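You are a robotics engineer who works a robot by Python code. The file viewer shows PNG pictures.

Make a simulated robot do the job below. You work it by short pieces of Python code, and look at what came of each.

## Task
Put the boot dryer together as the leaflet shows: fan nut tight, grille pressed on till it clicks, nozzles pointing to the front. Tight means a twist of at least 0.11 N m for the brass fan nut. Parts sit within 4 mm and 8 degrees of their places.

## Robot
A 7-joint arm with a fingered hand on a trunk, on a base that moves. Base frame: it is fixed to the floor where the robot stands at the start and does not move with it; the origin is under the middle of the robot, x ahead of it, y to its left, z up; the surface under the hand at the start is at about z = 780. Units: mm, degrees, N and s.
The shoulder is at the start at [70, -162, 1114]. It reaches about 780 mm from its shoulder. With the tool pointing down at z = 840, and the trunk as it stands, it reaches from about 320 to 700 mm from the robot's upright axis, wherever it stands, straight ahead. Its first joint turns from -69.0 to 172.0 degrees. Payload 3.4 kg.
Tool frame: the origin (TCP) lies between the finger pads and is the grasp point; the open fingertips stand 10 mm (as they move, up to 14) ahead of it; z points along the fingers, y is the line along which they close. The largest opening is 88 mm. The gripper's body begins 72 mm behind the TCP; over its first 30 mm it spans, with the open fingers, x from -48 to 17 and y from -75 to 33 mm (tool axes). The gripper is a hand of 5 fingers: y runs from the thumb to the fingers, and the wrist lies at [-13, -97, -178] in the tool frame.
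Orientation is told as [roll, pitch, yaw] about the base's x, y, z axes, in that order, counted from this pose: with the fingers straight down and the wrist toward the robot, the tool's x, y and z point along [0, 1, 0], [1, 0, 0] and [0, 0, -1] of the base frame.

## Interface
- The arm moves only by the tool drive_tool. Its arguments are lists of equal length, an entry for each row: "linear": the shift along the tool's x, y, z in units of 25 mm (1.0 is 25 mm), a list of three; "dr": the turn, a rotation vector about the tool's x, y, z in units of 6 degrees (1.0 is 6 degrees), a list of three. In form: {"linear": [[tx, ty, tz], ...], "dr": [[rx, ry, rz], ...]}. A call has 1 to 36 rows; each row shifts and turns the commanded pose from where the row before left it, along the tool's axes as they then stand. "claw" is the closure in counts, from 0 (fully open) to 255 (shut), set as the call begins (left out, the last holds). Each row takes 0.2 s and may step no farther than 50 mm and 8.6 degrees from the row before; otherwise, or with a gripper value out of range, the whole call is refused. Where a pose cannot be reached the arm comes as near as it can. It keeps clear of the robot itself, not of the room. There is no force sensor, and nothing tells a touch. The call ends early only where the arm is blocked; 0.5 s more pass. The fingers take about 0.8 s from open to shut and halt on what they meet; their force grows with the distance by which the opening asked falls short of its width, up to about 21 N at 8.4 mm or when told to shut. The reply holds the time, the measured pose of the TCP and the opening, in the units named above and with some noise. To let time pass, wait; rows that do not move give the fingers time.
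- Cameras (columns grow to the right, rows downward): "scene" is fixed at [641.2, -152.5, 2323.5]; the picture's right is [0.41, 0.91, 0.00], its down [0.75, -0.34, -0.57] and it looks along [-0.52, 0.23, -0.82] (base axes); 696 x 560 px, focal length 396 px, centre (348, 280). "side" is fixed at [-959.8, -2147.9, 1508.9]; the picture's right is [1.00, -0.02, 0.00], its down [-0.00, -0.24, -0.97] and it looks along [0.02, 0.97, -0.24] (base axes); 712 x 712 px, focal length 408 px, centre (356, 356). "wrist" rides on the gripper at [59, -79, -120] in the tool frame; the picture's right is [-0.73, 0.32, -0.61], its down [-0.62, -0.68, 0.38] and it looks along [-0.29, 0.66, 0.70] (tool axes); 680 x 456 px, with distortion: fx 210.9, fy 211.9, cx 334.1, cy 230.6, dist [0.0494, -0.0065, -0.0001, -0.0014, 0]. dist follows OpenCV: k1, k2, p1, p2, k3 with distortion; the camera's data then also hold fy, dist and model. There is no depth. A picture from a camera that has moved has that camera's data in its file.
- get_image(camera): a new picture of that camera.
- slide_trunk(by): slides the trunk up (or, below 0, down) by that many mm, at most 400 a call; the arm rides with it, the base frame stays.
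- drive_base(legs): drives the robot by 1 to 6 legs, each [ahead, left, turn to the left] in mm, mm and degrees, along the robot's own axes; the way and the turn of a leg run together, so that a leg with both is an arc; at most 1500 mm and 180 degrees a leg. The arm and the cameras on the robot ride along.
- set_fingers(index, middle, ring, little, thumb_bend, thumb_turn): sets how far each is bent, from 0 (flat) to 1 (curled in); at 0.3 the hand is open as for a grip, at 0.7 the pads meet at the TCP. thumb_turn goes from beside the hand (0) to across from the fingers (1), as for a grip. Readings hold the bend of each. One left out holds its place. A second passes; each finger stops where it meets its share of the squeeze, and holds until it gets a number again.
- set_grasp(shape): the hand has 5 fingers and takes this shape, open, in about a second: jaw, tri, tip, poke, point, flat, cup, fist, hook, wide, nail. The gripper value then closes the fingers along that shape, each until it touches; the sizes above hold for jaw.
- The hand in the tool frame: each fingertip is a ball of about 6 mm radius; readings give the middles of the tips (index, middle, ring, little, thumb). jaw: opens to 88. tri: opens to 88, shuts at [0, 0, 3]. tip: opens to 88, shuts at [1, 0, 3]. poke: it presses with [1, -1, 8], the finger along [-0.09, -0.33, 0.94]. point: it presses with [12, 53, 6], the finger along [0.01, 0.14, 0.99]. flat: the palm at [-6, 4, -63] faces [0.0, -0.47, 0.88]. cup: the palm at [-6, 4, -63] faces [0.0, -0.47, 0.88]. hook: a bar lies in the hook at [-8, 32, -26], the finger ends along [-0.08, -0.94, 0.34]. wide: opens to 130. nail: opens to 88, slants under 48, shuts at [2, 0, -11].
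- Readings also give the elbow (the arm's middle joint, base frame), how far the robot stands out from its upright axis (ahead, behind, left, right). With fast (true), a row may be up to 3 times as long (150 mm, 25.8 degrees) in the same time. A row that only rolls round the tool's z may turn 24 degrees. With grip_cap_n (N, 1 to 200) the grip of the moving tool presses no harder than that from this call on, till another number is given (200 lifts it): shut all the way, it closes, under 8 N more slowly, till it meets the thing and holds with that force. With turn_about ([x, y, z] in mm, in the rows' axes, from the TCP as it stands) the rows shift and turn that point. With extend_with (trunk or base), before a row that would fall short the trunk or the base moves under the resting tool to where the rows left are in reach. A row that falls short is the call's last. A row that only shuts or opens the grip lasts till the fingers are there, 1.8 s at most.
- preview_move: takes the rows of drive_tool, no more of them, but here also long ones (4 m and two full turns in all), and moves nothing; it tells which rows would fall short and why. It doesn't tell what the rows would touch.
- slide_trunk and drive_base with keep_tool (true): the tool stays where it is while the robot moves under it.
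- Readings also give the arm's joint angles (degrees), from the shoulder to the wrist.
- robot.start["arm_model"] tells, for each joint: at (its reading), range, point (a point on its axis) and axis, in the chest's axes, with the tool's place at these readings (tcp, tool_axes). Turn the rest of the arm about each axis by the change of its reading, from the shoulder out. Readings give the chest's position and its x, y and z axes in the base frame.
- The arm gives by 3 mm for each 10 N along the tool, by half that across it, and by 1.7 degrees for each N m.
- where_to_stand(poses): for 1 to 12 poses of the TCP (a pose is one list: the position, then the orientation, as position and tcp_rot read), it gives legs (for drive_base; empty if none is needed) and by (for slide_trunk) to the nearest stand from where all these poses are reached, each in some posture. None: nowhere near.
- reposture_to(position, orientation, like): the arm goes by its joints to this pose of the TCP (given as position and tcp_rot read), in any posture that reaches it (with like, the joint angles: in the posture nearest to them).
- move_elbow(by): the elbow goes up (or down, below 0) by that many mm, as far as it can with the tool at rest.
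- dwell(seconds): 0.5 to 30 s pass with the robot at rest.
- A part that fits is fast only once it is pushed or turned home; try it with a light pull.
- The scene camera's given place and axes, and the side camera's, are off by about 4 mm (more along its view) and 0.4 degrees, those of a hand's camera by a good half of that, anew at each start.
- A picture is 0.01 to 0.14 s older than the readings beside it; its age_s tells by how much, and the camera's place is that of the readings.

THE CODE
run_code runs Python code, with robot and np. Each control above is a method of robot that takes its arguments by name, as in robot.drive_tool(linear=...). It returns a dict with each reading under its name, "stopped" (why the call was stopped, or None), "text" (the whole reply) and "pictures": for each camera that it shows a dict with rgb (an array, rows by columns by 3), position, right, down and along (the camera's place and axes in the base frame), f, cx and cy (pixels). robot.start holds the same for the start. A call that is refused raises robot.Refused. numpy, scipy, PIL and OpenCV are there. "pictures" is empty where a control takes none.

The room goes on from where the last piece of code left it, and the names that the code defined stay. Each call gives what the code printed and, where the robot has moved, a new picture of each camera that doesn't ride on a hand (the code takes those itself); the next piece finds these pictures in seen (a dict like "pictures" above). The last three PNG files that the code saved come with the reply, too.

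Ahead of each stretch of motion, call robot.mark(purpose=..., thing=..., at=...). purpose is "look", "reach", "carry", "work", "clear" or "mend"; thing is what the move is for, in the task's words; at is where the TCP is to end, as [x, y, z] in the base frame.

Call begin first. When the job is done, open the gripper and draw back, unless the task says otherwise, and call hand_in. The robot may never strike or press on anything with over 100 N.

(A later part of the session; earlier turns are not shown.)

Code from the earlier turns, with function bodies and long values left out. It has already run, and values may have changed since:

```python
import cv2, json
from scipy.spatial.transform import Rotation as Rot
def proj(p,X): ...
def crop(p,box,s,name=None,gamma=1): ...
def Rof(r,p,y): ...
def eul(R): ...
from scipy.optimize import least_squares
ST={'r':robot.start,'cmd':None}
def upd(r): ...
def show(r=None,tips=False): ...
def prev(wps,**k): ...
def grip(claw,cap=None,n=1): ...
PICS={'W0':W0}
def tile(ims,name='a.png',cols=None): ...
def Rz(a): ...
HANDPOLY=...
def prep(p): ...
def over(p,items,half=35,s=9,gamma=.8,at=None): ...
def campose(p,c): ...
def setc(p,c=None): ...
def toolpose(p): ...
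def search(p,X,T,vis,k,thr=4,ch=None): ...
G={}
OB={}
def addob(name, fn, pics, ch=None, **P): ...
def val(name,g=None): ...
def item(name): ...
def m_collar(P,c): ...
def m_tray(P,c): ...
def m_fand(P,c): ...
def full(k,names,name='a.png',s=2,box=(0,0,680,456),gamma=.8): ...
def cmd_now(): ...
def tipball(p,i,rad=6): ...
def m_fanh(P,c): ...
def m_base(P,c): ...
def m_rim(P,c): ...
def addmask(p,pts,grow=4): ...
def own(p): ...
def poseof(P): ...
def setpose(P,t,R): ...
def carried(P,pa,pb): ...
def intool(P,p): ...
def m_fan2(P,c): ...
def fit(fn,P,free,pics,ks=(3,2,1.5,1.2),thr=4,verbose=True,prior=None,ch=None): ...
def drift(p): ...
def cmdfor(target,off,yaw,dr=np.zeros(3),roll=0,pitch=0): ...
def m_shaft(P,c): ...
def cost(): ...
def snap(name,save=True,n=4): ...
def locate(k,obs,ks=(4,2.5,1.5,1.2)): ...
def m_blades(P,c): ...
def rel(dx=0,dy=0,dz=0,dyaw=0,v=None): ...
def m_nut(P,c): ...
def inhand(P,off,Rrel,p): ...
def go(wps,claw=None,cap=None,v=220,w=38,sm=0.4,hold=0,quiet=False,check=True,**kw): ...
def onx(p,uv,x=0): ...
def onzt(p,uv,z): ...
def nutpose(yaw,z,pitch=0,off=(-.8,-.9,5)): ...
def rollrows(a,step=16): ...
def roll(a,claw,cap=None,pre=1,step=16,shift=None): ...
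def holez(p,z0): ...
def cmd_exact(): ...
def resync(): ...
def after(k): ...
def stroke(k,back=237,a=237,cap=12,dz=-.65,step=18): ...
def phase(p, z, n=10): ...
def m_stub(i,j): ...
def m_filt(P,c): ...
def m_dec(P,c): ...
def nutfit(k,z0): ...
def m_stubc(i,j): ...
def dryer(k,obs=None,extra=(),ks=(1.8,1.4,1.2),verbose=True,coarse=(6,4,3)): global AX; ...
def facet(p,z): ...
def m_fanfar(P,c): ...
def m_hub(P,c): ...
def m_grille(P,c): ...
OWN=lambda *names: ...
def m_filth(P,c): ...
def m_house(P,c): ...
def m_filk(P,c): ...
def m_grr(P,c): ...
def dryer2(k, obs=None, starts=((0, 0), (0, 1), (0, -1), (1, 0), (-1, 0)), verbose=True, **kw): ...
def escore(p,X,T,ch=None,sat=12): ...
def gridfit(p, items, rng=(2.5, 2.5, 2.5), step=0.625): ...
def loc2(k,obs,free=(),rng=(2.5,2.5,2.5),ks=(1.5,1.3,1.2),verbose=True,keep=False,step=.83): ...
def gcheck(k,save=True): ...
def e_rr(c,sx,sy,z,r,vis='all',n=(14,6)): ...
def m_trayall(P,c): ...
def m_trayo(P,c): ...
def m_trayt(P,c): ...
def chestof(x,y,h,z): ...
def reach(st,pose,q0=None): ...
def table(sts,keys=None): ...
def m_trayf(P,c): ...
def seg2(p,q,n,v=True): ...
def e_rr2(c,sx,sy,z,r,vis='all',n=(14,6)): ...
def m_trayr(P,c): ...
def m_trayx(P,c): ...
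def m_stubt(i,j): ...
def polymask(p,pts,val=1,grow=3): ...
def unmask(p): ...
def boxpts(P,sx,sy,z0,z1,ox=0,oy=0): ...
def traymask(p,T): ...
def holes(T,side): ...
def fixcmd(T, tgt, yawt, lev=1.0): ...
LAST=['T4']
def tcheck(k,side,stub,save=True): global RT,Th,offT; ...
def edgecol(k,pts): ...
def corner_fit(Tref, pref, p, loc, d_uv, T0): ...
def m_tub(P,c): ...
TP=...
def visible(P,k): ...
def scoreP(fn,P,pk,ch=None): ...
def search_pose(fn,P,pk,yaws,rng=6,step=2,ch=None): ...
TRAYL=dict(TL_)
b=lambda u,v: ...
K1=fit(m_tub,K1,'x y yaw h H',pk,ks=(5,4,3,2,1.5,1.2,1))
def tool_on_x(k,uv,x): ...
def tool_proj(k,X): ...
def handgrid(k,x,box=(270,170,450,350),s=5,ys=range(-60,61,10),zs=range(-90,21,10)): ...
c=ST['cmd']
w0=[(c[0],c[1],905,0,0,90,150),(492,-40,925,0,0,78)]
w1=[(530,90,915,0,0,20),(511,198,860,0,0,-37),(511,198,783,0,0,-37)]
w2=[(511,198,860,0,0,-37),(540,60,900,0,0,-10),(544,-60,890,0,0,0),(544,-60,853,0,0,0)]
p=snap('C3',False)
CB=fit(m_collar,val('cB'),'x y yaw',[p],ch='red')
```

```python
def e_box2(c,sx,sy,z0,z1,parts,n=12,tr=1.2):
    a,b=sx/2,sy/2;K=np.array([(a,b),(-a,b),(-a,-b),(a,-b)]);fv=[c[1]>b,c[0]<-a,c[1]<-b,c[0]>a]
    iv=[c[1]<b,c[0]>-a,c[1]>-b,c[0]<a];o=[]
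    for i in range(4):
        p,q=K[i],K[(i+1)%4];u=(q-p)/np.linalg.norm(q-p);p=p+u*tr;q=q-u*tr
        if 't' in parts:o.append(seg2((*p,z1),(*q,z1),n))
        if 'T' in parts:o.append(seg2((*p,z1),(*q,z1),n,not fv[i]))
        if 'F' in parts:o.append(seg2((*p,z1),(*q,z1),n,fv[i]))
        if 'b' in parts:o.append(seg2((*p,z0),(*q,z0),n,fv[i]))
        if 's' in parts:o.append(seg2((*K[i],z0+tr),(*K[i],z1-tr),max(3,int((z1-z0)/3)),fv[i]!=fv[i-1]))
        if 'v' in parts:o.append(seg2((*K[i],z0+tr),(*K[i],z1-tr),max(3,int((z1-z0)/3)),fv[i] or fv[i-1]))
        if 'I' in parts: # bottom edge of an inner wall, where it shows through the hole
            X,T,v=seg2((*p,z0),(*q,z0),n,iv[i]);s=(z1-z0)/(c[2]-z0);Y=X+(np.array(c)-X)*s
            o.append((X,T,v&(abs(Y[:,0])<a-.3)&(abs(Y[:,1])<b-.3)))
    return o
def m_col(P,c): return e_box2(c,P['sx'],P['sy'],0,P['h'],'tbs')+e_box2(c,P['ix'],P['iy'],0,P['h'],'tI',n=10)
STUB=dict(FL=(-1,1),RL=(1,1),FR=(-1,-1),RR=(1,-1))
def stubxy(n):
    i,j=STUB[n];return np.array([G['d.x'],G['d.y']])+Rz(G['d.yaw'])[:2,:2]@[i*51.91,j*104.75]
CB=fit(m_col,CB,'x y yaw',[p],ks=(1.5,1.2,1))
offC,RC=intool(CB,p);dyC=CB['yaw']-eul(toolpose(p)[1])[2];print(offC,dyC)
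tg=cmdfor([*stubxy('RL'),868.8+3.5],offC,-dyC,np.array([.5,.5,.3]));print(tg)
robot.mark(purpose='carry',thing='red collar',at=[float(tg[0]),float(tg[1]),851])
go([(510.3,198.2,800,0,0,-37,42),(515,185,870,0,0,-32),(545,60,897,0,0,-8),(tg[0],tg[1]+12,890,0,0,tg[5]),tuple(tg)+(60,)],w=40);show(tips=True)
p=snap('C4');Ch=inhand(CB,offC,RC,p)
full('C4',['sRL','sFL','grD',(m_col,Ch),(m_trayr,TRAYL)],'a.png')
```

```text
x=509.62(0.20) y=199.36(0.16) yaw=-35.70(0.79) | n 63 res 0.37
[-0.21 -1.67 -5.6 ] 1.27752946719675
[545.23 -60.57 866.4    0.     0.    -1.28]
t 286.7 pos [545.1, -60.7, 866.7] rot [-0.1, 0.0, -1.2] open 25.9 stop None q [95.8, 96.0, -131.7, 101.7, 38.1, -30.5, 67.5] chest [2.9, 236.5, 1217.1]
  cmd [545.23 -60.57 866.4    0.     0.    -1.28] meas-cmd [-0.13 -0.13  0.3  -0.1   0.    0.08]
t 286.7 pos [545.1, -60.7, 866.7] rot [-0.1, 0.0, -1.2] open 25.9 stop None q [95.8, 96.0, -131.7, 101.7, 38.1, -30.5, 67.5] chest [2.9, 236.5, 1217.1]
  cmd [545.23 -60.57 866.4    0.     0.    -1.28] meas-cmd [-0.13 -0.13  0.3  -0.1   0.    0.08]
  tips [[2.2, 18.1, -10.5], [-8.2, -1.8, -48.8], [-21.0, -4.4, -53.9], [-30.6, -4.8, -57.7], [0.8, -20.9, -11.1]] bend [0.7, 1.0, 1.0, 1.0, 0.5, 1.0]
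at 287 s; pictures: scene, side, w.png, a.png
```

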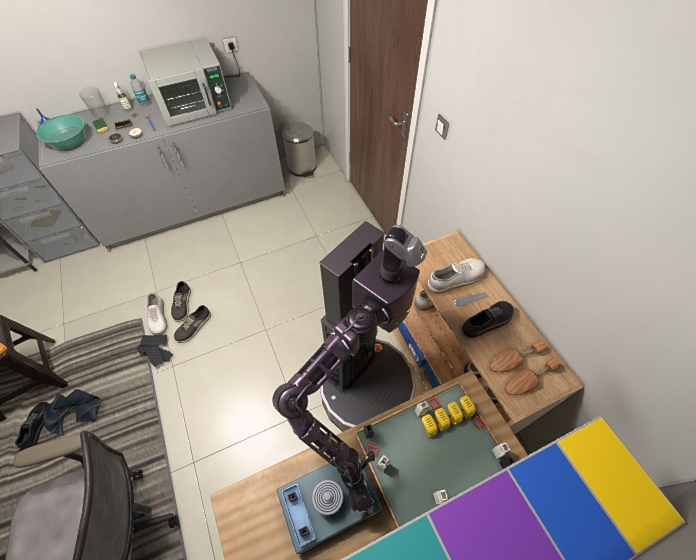

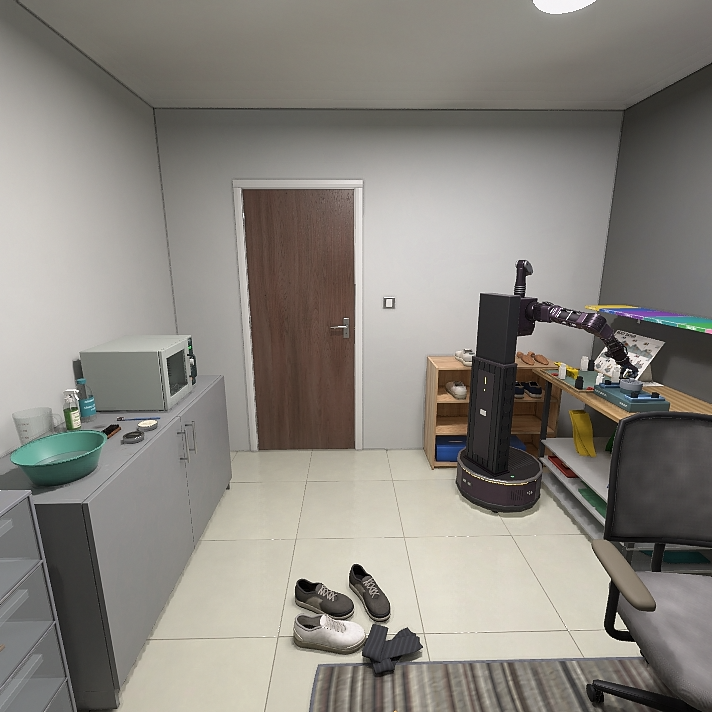

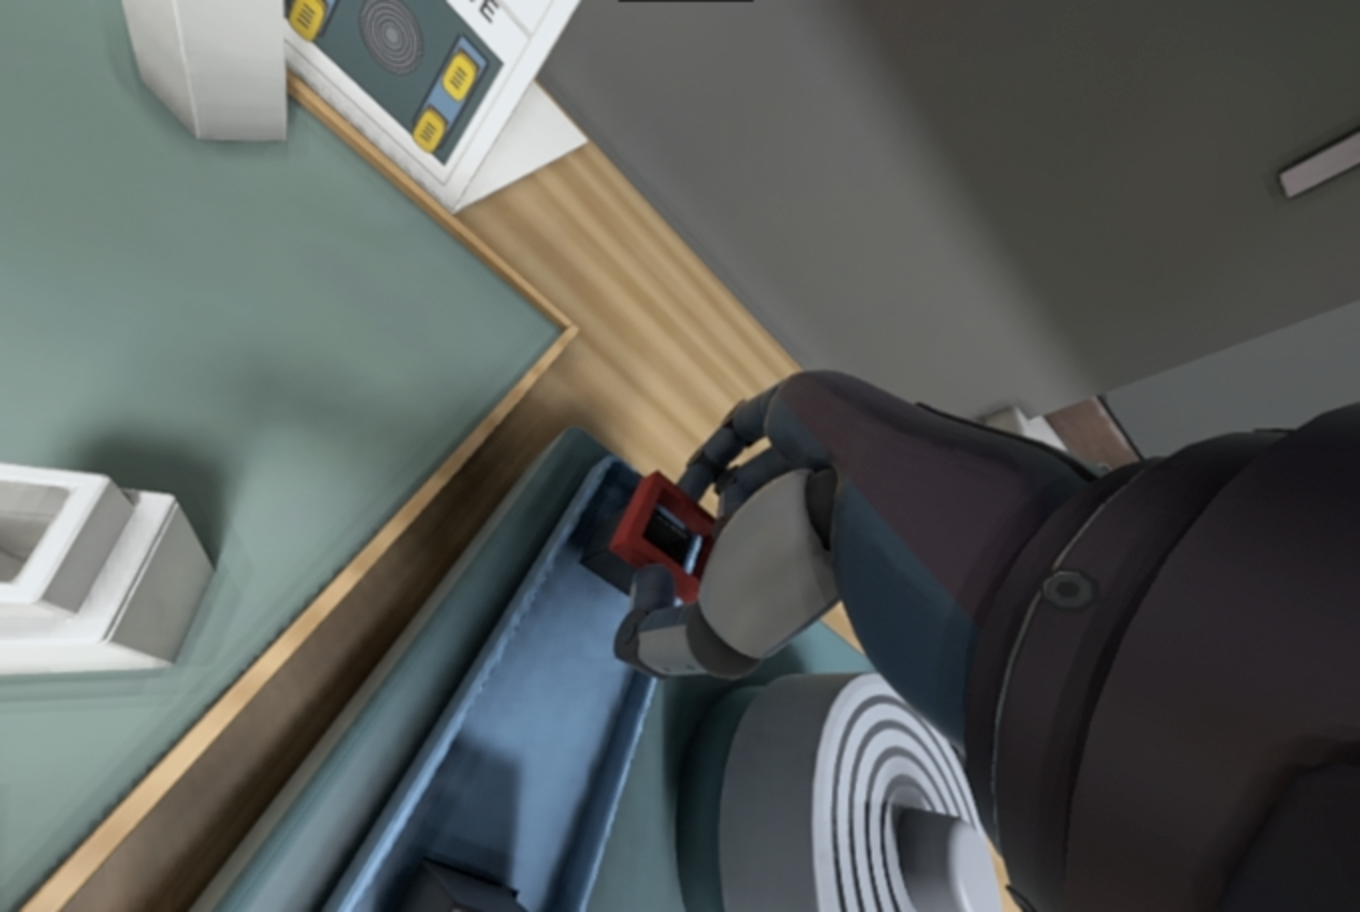

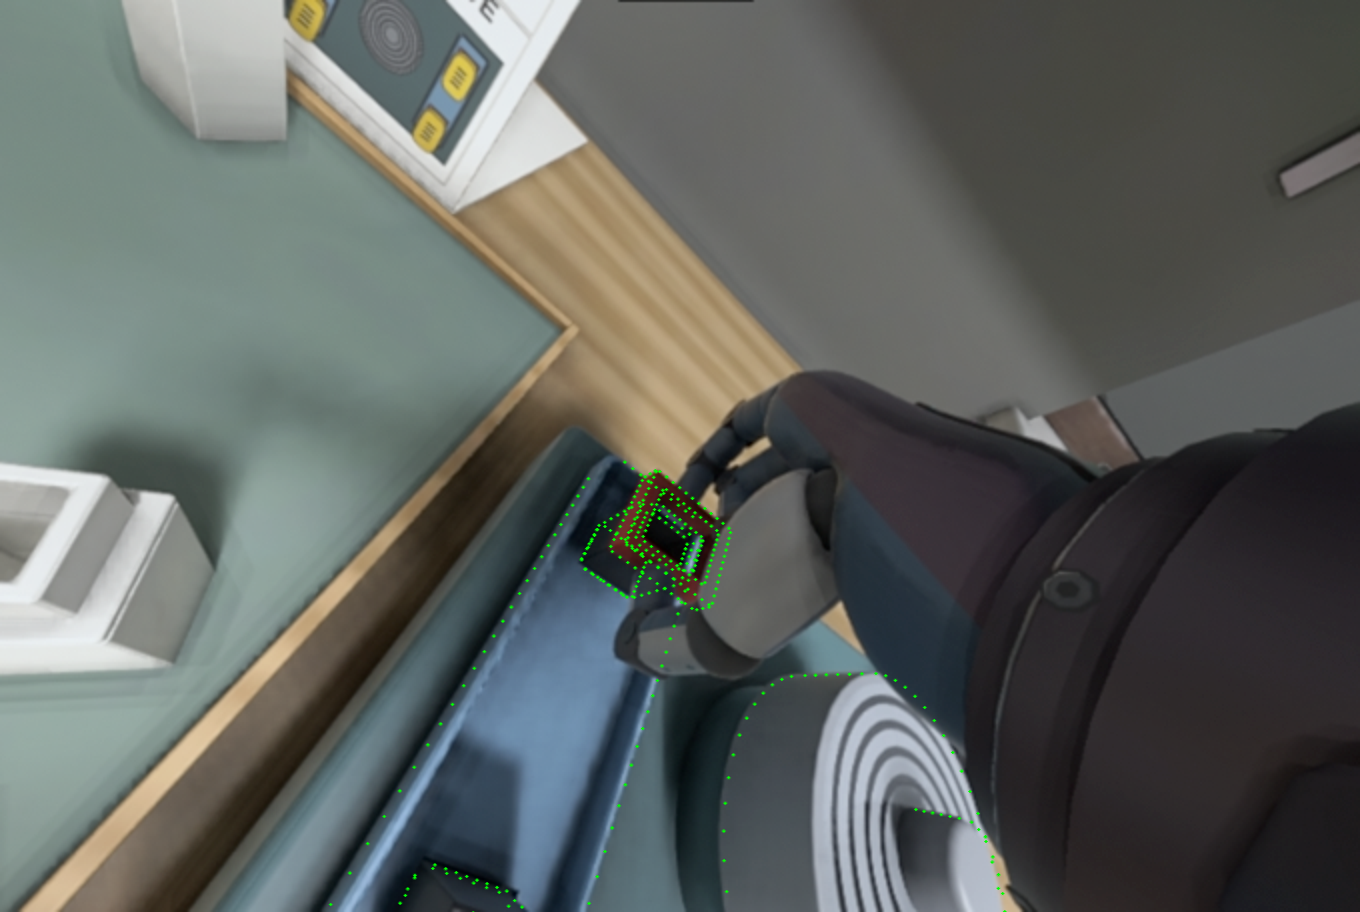

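```python
def m_stubw(i,j):
    # the stub as it stands in the blue tray
    def f(P,c):
        o=np.array([i*P['px']/2,j*P['py']/2,0]);cc=c-o
        E=e_box2(cc,P['sx'],P['sy'],2.3,P['h'],'ts',n=10)+e_box2(cc,P['ix'],P['iy'],0,P['h'],'t',n=8)
        return [(a+o,b,v) for a,b,v in E]
    return f
for nm,(i,j) in STUB.items(): OB['sw'+nm]={**OB['s'+nm],'fn':m_stubw(i,j),'pics':[],'m':dict(OB['s'+nm]['m'])}
def colmask(p,C):
    unmask(p);polymask(p,proj(p,boxpts(C,C['sx'],C['sy'],0,C['h'])),1,1)
    a=np.zeros_like(p['m']);b=a.copy()
    for m,z in((a,0),(b,C['h'])): cv2.fillPoly(m,[cv2.convexHull(proj(p,boxpts(C,C['ix'],C['iy'],z,z)).round().astype(np.int32))],1)
    w=cv2.erode(a&b,np.ones((3,3),np.uint8));p['m']=np.where(w>0,p['m0'],p['m']).astype(p['m'].dtype)
def ccheck(k,stub,obs,refit=True,name='a.png'):
    global offC,RC,Ch
    p=PICS[k];LAST[0]=k;unmask(p);C=inhand(Ch,offC,RC,p)
    if refit:
        C2=fit(m_col,C,'x y z yaw rx ry',[p],ks=(2.5,2,1.5,1.2,1),prior=dict(x=.4,y=.4,z=.8,rx=.15,ry=.3,yaw=.15))
        o,R=intool(C2,p);print('in hand moved',o-offC,np.degrees(Rot.from_matrix(R@RC.T).as_rotvec()));offC,RC=o,R;C=C2
    colmask(p,C);loc2(k,obs);Ch=inhand(Ch,offC,RC,p)
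    print('collar-stub',poseof(Ch)[0]-[*stubxy(stub),868.8],'rx %.1f ry %.1f yaw %.1f'%(Ch['rx'],Ch['ry'],Ch['yaw']))
    at=poseof(Ch)[0]
    tile([over(p,[(m_col,Ch)],half=42,s=10,gamma=.45,at=at),over(p,[item('sw'+stub)],half=42,s=10,gamma=.45,at=at)],name,2)
ccheck('C4','RL',['grD','swRL','swFL'])
```

```text
x=542.97(0.50) y=-60.37(0.34) z=871.89(0.66) yaw=-0.18(0.62) rx=1.19(1.14) ry=2.20(0.76) | n 65 res 0.33
in hand moved [ 0.44 -0.06  0.03] [2.22 1.22 0.24]

C4 c-HE [-0.76 -0.03 -0.94  0.01 -0.02 -0.01] sd [0.32 0.19 0.31]
res grD/C4:29:0.22 swRL/C4:17:0.43
grid [ 0.82 -0.84 -2.5 ] tool [544.65 -61.41 867.26] [-0.12 -0.07 -1.23] drift [-0.58 -0.83  0.86 -0.12 -0.07  0.05]
collar-stub [-1.14 -0.88  4.03] rx 1.2 ry 2.2 yaw -0.2
at 287 s; pictures: a.png
```

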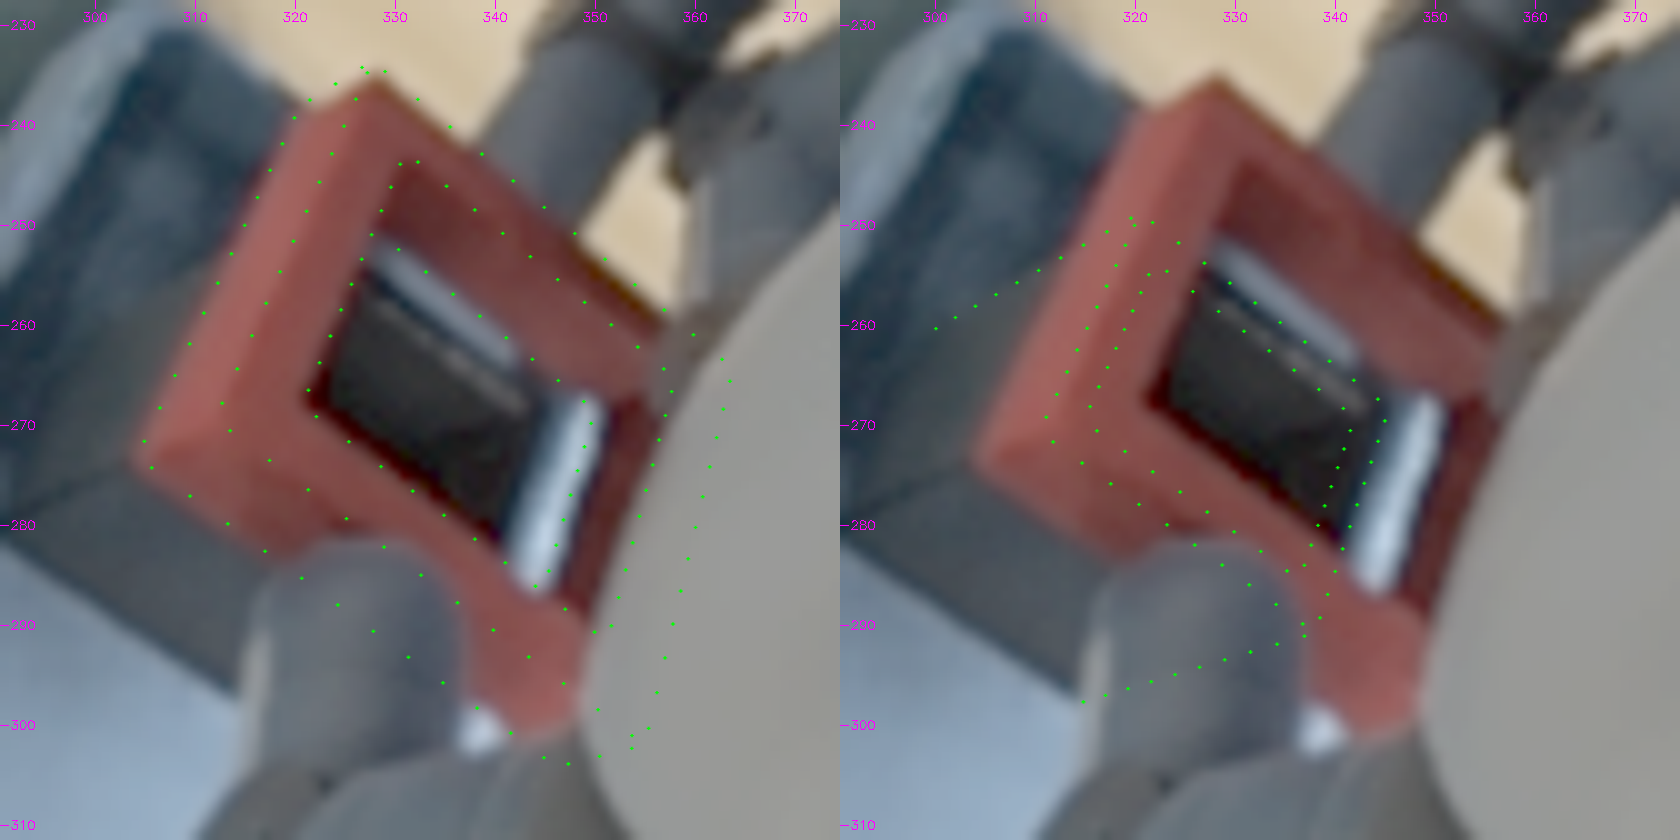

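```python
def m_colr(P,c): return e_box2(c,P['sx'],P['sy'],0,P['h'],'Tbs')+e_box2(c,P['ix'],P['iy'],0,P['h'],'FI',n=10)
def handmask(p):
    # hide everything that is not red or background near the thumb tip and the thumb's root
    prep(p);p.setdefault('m0',p['m'].copy())
p=PICS['C3'];unmask(p)
CB=fit(m_colr,{**val('cB'),'x':509.5,'y':199.3},'x y yaw',[p],ks=(2,1.5,1.2,1),ch='red')
offC,RC=intool(CB,p);print(offC)
def ccheck(k,stub,obs,refit=True,name='a.png'):
    global offC,RC,Ch
    p=PICS[k];LAST[0]=k;unmask(p);C=inhand(Ch,offC,RC,p)
    if refit:
        C2=fit(m_colr,C,'x y z yaw rx ry',[p],ks=(2.5,2,1.5,1.2,1),prior=dict(x=.3,y=.3,z=.8,rx=.15,ry=.3,yaw=.1),ch='red')
        o,R=intool(C2,p);print('in hand moved',o-offC,np.degrees(Rot.from_matrix(R@RC.T).as_rotvec()));offC,RC=o,R;C=C2
    colmask(p,C);loc2(k,obs);Ch=inhand(Ch,offC,RC,p)
    print('collar-stub',poseof(Ch)[0]-[*stubxy(stub),868.8],'rx %.1f ry %.1f yaw %.1f'%(Ch['rx'],Ch['ry'],Ch['yaw']))
    at=poseof(Ch)[0]
    tile([over(p,[(m_colr,Ch)],half=42,s=10,gamma=.45,at=at),over(p,[item('sw'+stub)],half=42,s=10,gamma=.45,at=at)],name,2)
def m_stubw(i,j):
    def f(P,c):
        o=np.array([i*P['px']/2,j*P['py']/2,0]);cc=c-o
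        E=e_box2(cc,P['sx'],P['sy'],2.3,P['h'],'ts',n=10)+e_box2(cc,P['ix'],P['iy'],0,P['h'],'t',n=8)+e_box2(cc,P['sx']+1.0,P['sy']+1.0,2.3,P['h'],'b',n=8)
        return [(a+o,b,v) for a,b,v in E]
    return f
for nm,(i,j) in STUB.items(): OB['sw'+nm]['fn']=m_stubw(i,j)
addob('w2',m_tub,[],None,**{k:(v,) for k,v in TP['W2'].items()})
ccheck('C4','RL',['grD','swRL','swFL','w2'])
```

```text
x=509.41(0.14) y=199.32(0.13) yaw=-36.80(0.62) | n 45 res 0.27
[-0.38 -1.81 -5.6 ]
x=543.26(0.33) y=-60.59(0.25) z=872.93(0.42) yaw=-0.50(0.54) rx=3.72(1.11) ry=2.47(0.56) | n 39 res 0.20
in hand moved [ 1.15  0.42 -0.07] [ 2.52  3.77 -0.47]

C4 c-HE [-0.88 -0.01 -0.72  0.04  0.02  0.03] sd [0.07 0.06 0.14]
res grD/C4:27:0.25 swRL/C4:27:0.53 swFL/C4:10:1.09 w2/C4:54:0.63
grid [-0.01  0.82 -0.84] tool [544.67 -61.53 867.04] [-0.08 -0.04 -1.27] drift [-0.56 -0.95  0.64 -0.08 -0.04  0.01]
collar-stub [-0.77 -0.46  3.91] rx 3.8 ry 2.5 yaw -0.5
at 287 s; pictures: a.png
```

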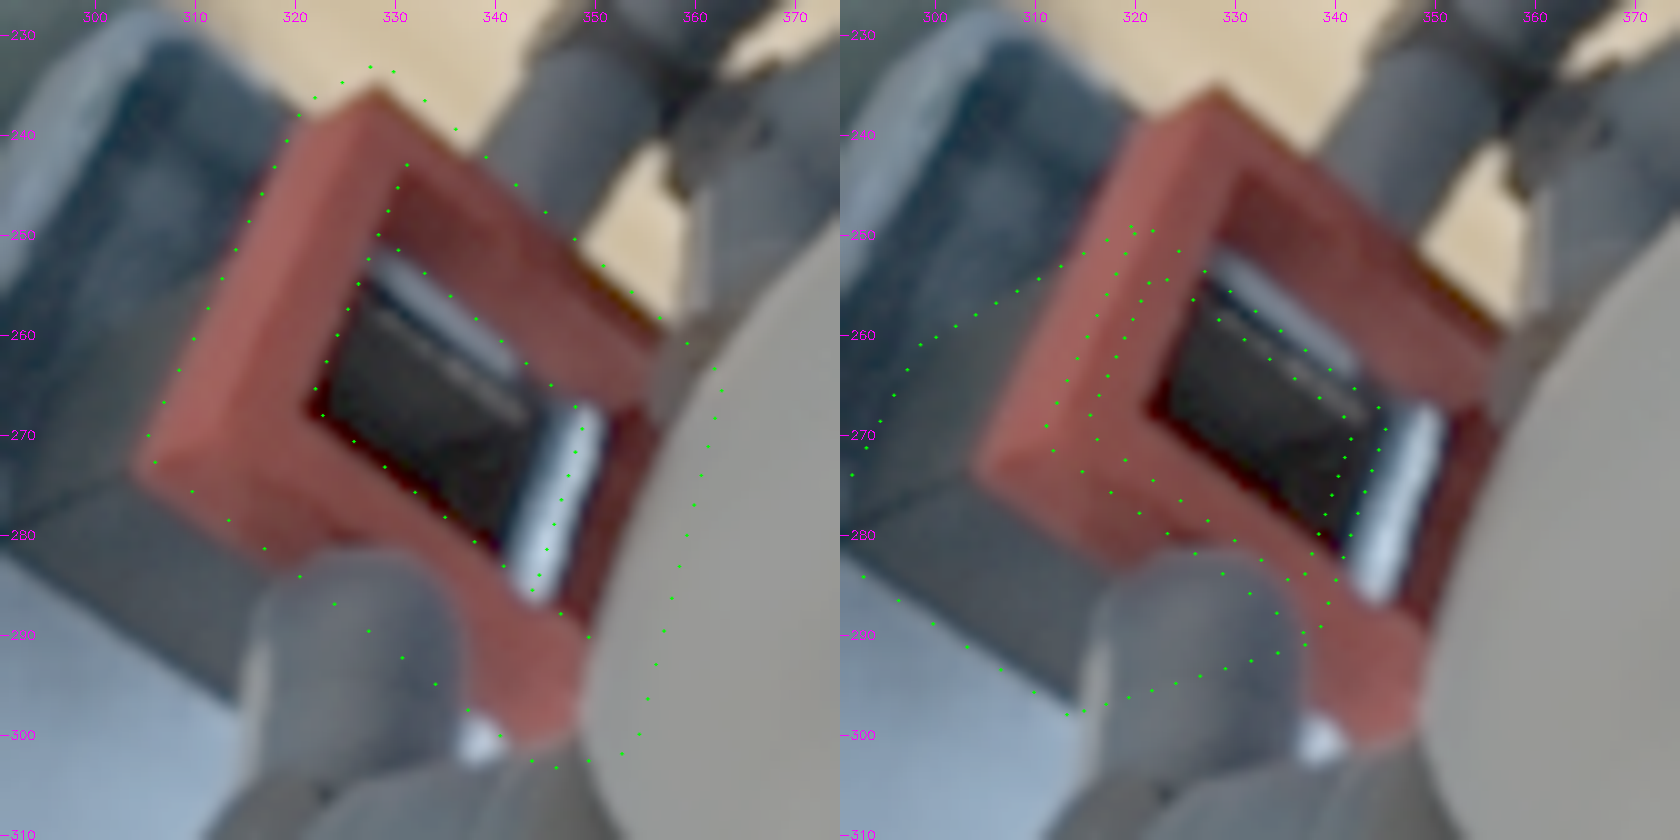

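```python
def lumcrop(k,box,s,gamma=.5):
    im=np.array(crop(PICS[k],box,s,gamma=gamma));return im
def gridcrop(k,box,s,gamma=.5,st=5):
    im=lumcrop(k,box,s,gamma).copy()
    for u in range(box[0],box[2]+1):
        for v in range(box[1],box[3]+1):
            if u%st==0 and v%st==0:
                q=(int((u-box[0]+.5)*s),int((v-box[1]+.5)*s));cv2.circle(im,q,2 if (u%10==0 and v%10==0) else 1,(0,255,255),-1)
    for u in range(box[0],box[2]+1):
        if u%10==0: cv2.putText(im,str(u),(int((u-box[0]+.5)*s)-14,14),0,.45,(255,0,255),1)
    for v in range(box[1],box[3]+1):
        if v%10==0: cv2.putText(im,str(v),(0,int((v-box[1]+.5)*s)+4),0,.45,(255,0,255),1)
    return im
tile([gridcrop(k,(298,228,365,308),12) for k in('C3','C4')],'a.png',2)
t,R=poseof(CB)
CL=np.array([(15.45,18.7,8.5),(15.45,18.7,0),(-15.45,18.7,0),(-15.45,18.7,8.5),(-10.9,13.7,8.5),(10.9,13.7,8.5),(10.9,-13.7,0),(-15.45,-18.7,0)])
print(proj(PICS['C3'],CL@R.T+t).round(1))
```

```text
[[328.5 234.1]
 [321.6 238.5]
 [303.9 273.7]
 [311.2 270.2]
 [320.2 268.8]
 [331.6 243.2]
 [351.2 269.2]
 [346.2 305. ]]
at 287 s; pictures: a.png
```

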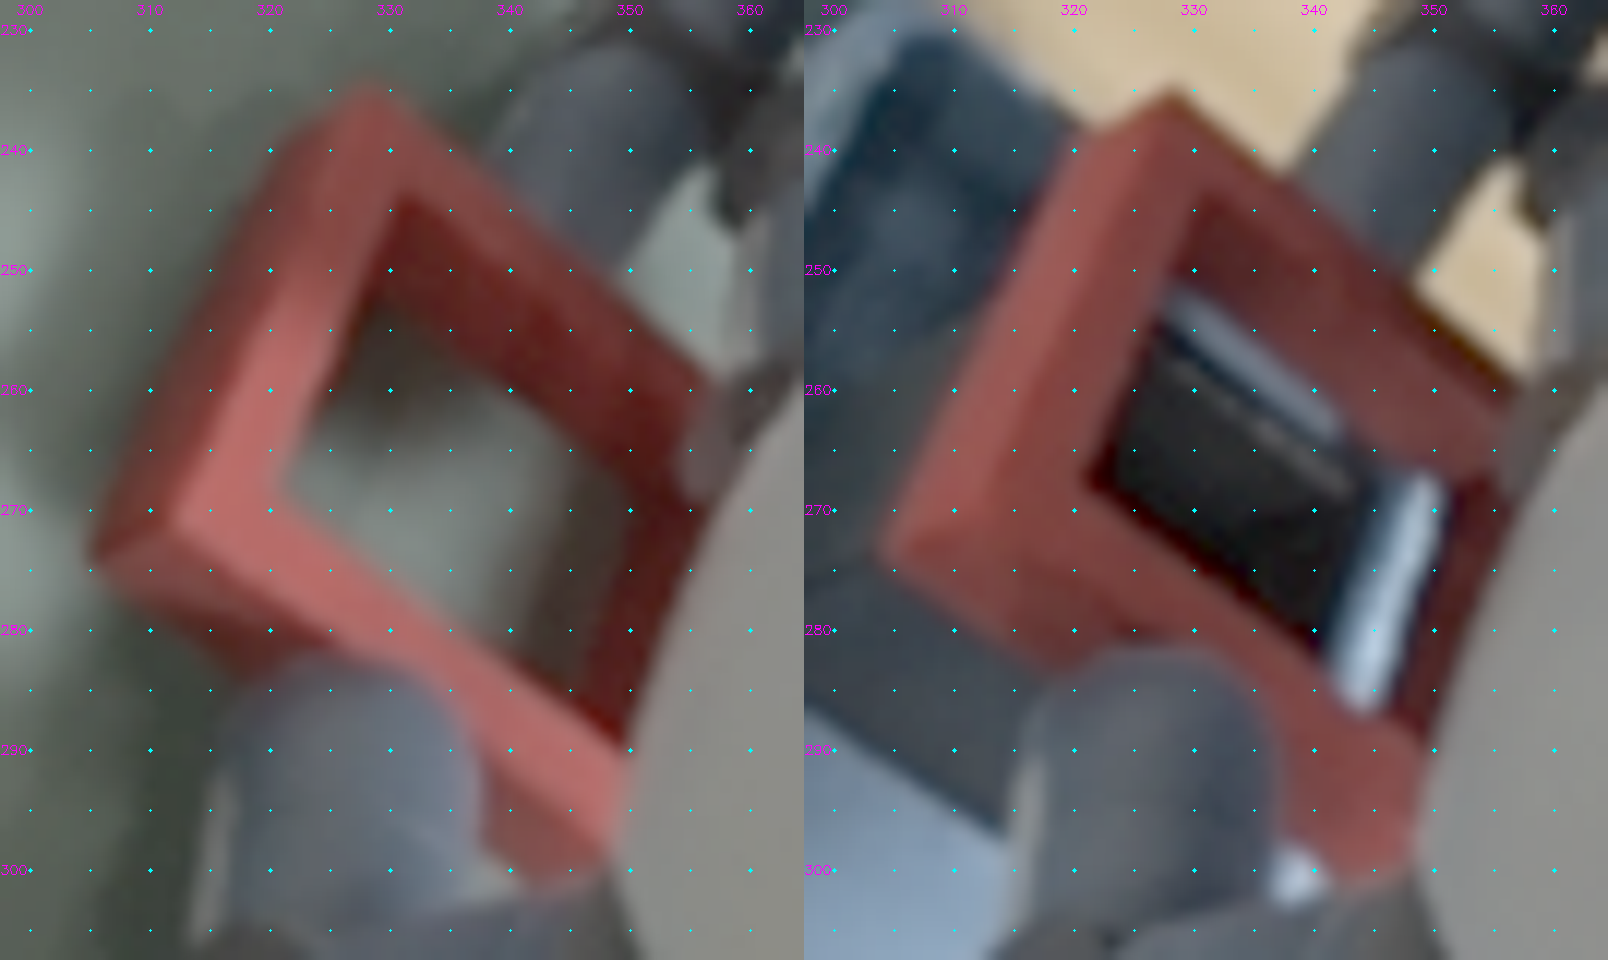

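```python
def pose_from_pts(P0,p,loc,uv,pri=(.05,.05,.6,.12,.25,.05),dims=None):
    ks=['x','y','z','rx','ry','yaw'];x0=np.array([P0.get(k,0) for k in ks]);loc=np.array(loc,float);uv=np.array(uv,float)
    def f(x):
        Q=dict(P0);Q.update(zip(ks,x));t,R=poseof(Q)
        return np.r_[(proj(p,loc@R.T+t)-uv).ravel(),(x-x0)*pri]
    s=least_squares(f,x0);print('res',s.fun[:-6].round(1))
    Q=dict(P0);Q.update(zip(ks,map(float,s.x)));return Q
p=PICS['C4'];o3,R3=intool(CB,PICS['C3']);C0=inhand(CB,o3,R3,p)
uv=[(328,234.6),(320.7,238.5),(303.8,273),(311.3,269.3),(320.6,267.6),(331,243.3),(350.8,267.2)]
for sx,sy in((30.9,37.4),(30.2,36.4)):
    a,b=sx/2,sy/2;CL=np.array([(a,b,8.5),(a,b,0),(-a,b,0),(-a,b,8.5),(-10.8,13.6,8.5),(10.8,13.6,8.5),(10.8,-13.6,0)])
    Q=pose_from_pts(C0,p,CL,uv);print(poseof(Q)[0]-[*stubxy('RL'),868.8],Q['rx'],Q['ry'],Q['yaw'],intool(Q,p)[0])
```

```text
res [-0.4 -0.9  0.2 -0.2  0.4  0.2  0.   0.1 -0.2  0.3 -0.  -0.5  0.1  0.8]
[ 0.04 -1.88  2.87] -1.127545671997418 0.8877135557787169 -0.3138826416076353 [-0.62 -0.56 -4.63]
res [-0.2 -0.5  0.3  0.1  0.6  0.1  0.3  0.2 -0.7  0.3 -0.2 -0.8 -0.1  0.6]
[-0.44 -1.24  3.46] -0.7576383423947491 0.24729001117870278 -0.24479960784544247 [ 0.01 -1.05 -5.23]
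at 287 s; pictures: none, as the robot has not moved
```

```python
offC,RC=intool(Q,p);Ch=Q
go([rel(0.3,1.3,-1,0.2),rel(0.3,1.3,-14.2,0.2)],v=18,w=4);show(tips=True)
p=snap('C5',False);C=inhand(Ch,offC,RC,p);colmask(p,C);loc2('C5',['grD','swRL','w2']);C=inhand(Ch,offC,RC,p);print(poseof(C)[0]-[*stubxy('RL'),868.8])
tile([gridcrop(k,(290,220,370,310),9) for k in('C4','C5')],'a.png',2)
```

```text
t 288.4 pos [546.3, -58.7, 850.4] rot [-0.1, 0.1, -1.2] open 25.9 stop None q [93.3, 92.8, -134.0, 99.4, 31.9, -27.6, 76.2] chest [3.1, 237.0, 1220.9]
  cmd [545.53 -59.27 852.2    0.     0.    -1.08] meas-cmd [ 0.77  0.57 -1.8  -0.1   0.1  -0.12]
t 288.4 pos [546.3, -58.7, 850.4] rot [-0.1, 0.1, -1.2] open 25.9 stop None q [93.3, 92.8, -134.0, 99.4, 31.9, -27.6, 76.2] chest [3.1, 237.0, 1220.9]
  cmd [545.53 -59.27 852.2    0.     0.    -1.08] meas-cmd [ 0.77  0.57 -1.8  -0.1   0.1  -0.12]
  tips [[2.4, 19.3, -9.6], [-8.2, -1.8, -48.8], [-21.0, -4.4, -53.9], [-30.6, -4.8, -57.7], [0.8, -20.9, -11.1]] bend [0.7, 1.0, 1.0, 1.0, 0.5, 1.0]
Traceback (most recent call last):
  File "code127", line 10, in colmask
    unmask(p);polymask(p,proj(p,boxpts(C,C['sx'],C['sy'],0,C['h'])),1,1)
              ~~~~~~~~^^^^^^^^^^^^^^^^^^^^^^^^^^^^^^^^^^^^^^^^^^^^^^^^^^
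  File "code103", line 9, in polymask
    prep(p);p.setdefault('m0',p['m'].copy())
    ~~~~^^^
  File "code10", line 50, in prep
    p['m']=handmask(p) if 'r' in p else np.zeros(p['rgb'].shape[:2],np.uint8)
           ~~~~~~~~^^^
  File "code128", line 4, in handmask
    prep(p);p.setdefault('m0',p['m'].copy())
                              ~^^^^^
KeyError: 'm'
at 288 s; pictures: scene, side
```

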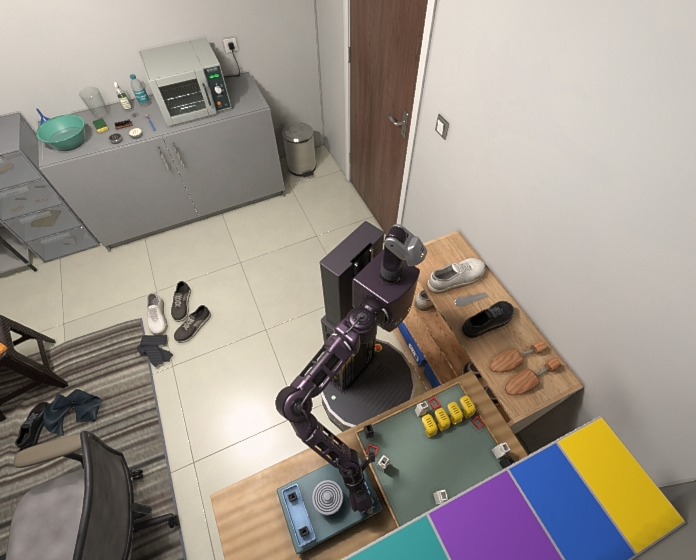

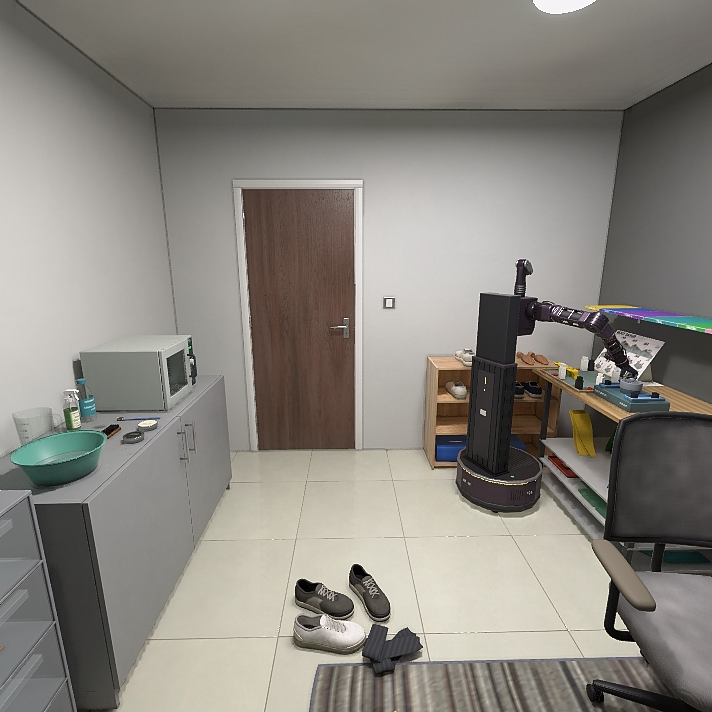

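```python
def handmask(p):
    m=np.zeros((456,680),np.uint8);cv2.fillPoly(m,[HANDPOLY],1)
    r=p['r'];R=Rof(*r['tcp_rot']);T=np.array(r['position']);tips=np.array(r['fingertips'])
    for i,rad,anchor in((0,7,(392,203)),(1,7,(385,235)),(4,7.5,(358,305))):
        X=T+R@tips[i];u=proj(p,X);rr=rad*211/np.linalg.norm(X-p['position'])
        if abs(u).max()<2000:
            mid=(u+np.array(anchor))/2+(np.array([-5,-5]) if i<4 else np.array([-3,6]))
            if i==4 and r.get('shape')=='nail' and tips[4][2]<-6:
                mid=proj(p,T+R@(tips[4]+[0,-19,-3]));cv2.polylines(m,[np.array([mid,(365,325)]).round().astype(np.int32)],False,1,30)
            cv2.polylines(m,[np.array([u,mid,anchor]).round().astype(np.int32)],False,1,int(2*rr+3))
    return m
p=PICS['C5'];p.pop('g',None)
C=inhand(Ch,offC,RC,p);colmask(p,C);loc2('C5',['grD','swRL','w2']);C=inhand(Ch,offC,RC,p);print(poseof(C)[0]-[*stubxy('RL'),868.8])
tile([gridcrop(k,(290,220,370,310),9) for k in('C4','C5')],'a.png',2)
```

```text
C5 c-HE [-0.58 -0.5  -1.86 -0.03 -0.01  0.08] sd [0.07 0.08 0.15]
res grD/C5:17:0.53 swRL/C5:22:1.08 w2/C5:44:0.24
grid [ 0.82  0.82 -2.5 ] tool [545.78 -59.62 852.6 ] [-0.12  0.04 -1.36] drift [ 0.25 -0.35  0.4  -0.12  0.04 -0.28]
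[  0.68   0.67 -10.97]
at 288 s; pictures: a.png
```

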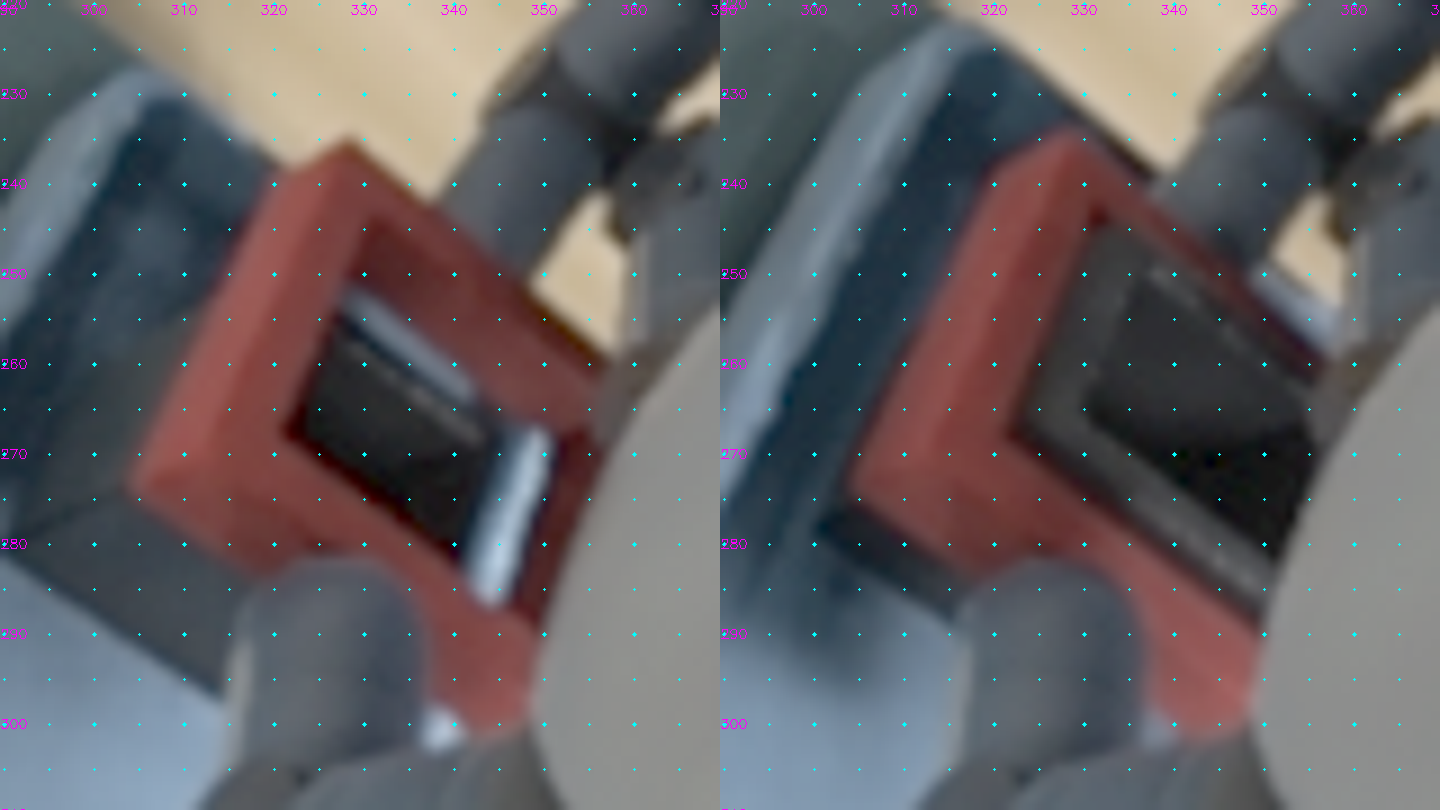

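```python
robot.mark(purpose='clear',thing='red collar',at=[540,-50,895])
grip(142,n=2)
go([rel(0,0,28)],v=110)
p=snap('C6');unmask(p)
COL={}
def colseat(n): return {**val('cB'),'x':stubxy(n)[0],'y':stubxy(n)[1],'z':838.1,'yaw':0,'rx':0,'ry':0}
loc2('C6',['grD','swRL','w2'])
Q=fit(m_colr,colseat('RL'),'x y z yaw',[p],ks=(2.5,2,1.5,1.2),ch='red');print(poseof(Q)[0]-[*stubxy('RL'),838.1])
tile([over(p,[(m_colr,colseat('RL'))],half=50,s=9,gamma=.5)],'a.png',1)
```

```text
t 289.7 pos [546.3, -58.5, 850.6] rot [-0.1, 0.0, -1.2] open 39.7 stop None q [93.3, 92.9, -134.0, 99.5, 31.9, -27.6, 76.2] chest [3.0, 237.0, 1220.9]
  cmd [545.53 -59.27 852.2    0.     0.    -1.08] meas-cmd [ 0.77  0.77 -1.6  -0.1   0.   -0.12]
  tips [[1.1, 25.7, -9.9], [-8.0, -2.7, -39.8], [-21.9, -6.2, -46.3], [-29.6, -6.7, -53.1], [0.8, -26.4, -10.8]] bend [0.59, 0.93, 0.95, 0.97, 0.39, 1.0]
t 290.9 pos [545.4, -60.4, 879.9] rot [-0.1, 0.1, -1.2] open 39.7 stop None q [93.9, 97.1, -127.4, 103.1, 40.7, -32.4, 64.5] chest [3.1, 237.0, 1220.9]
  cmd [545.53 -59.27 880.2    0.     0.    -1.08] meas-cmd [-0.13 -1.13 -0.3  -0.1   0.1  -0.12]

C6 c-HE [ 0.33 -0.06 -0.41 -0.01  0.08  0.1 ] sd [0.07 0.06 0.12]
res grD/C6:43:0.80 swRL/C6:72:0.55 w2/C6:63:0.56
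grid [-0.01 -0.84 -0.01] tool [545.18 -59.79 879.9 ] [-0.01  0.05 -1.41] drift [-0.35 -0.51 -0.3  -0.01  0.05 -0.33]
x=543.87(0.69) y=-59.83(0.51) z=842.55(1.62) yaw=-0.49(0.66) | n 47 res 0.28
[-0.19  0.42  4.45]
at 291 s; pictures: scene, side, w.png, a.png
```

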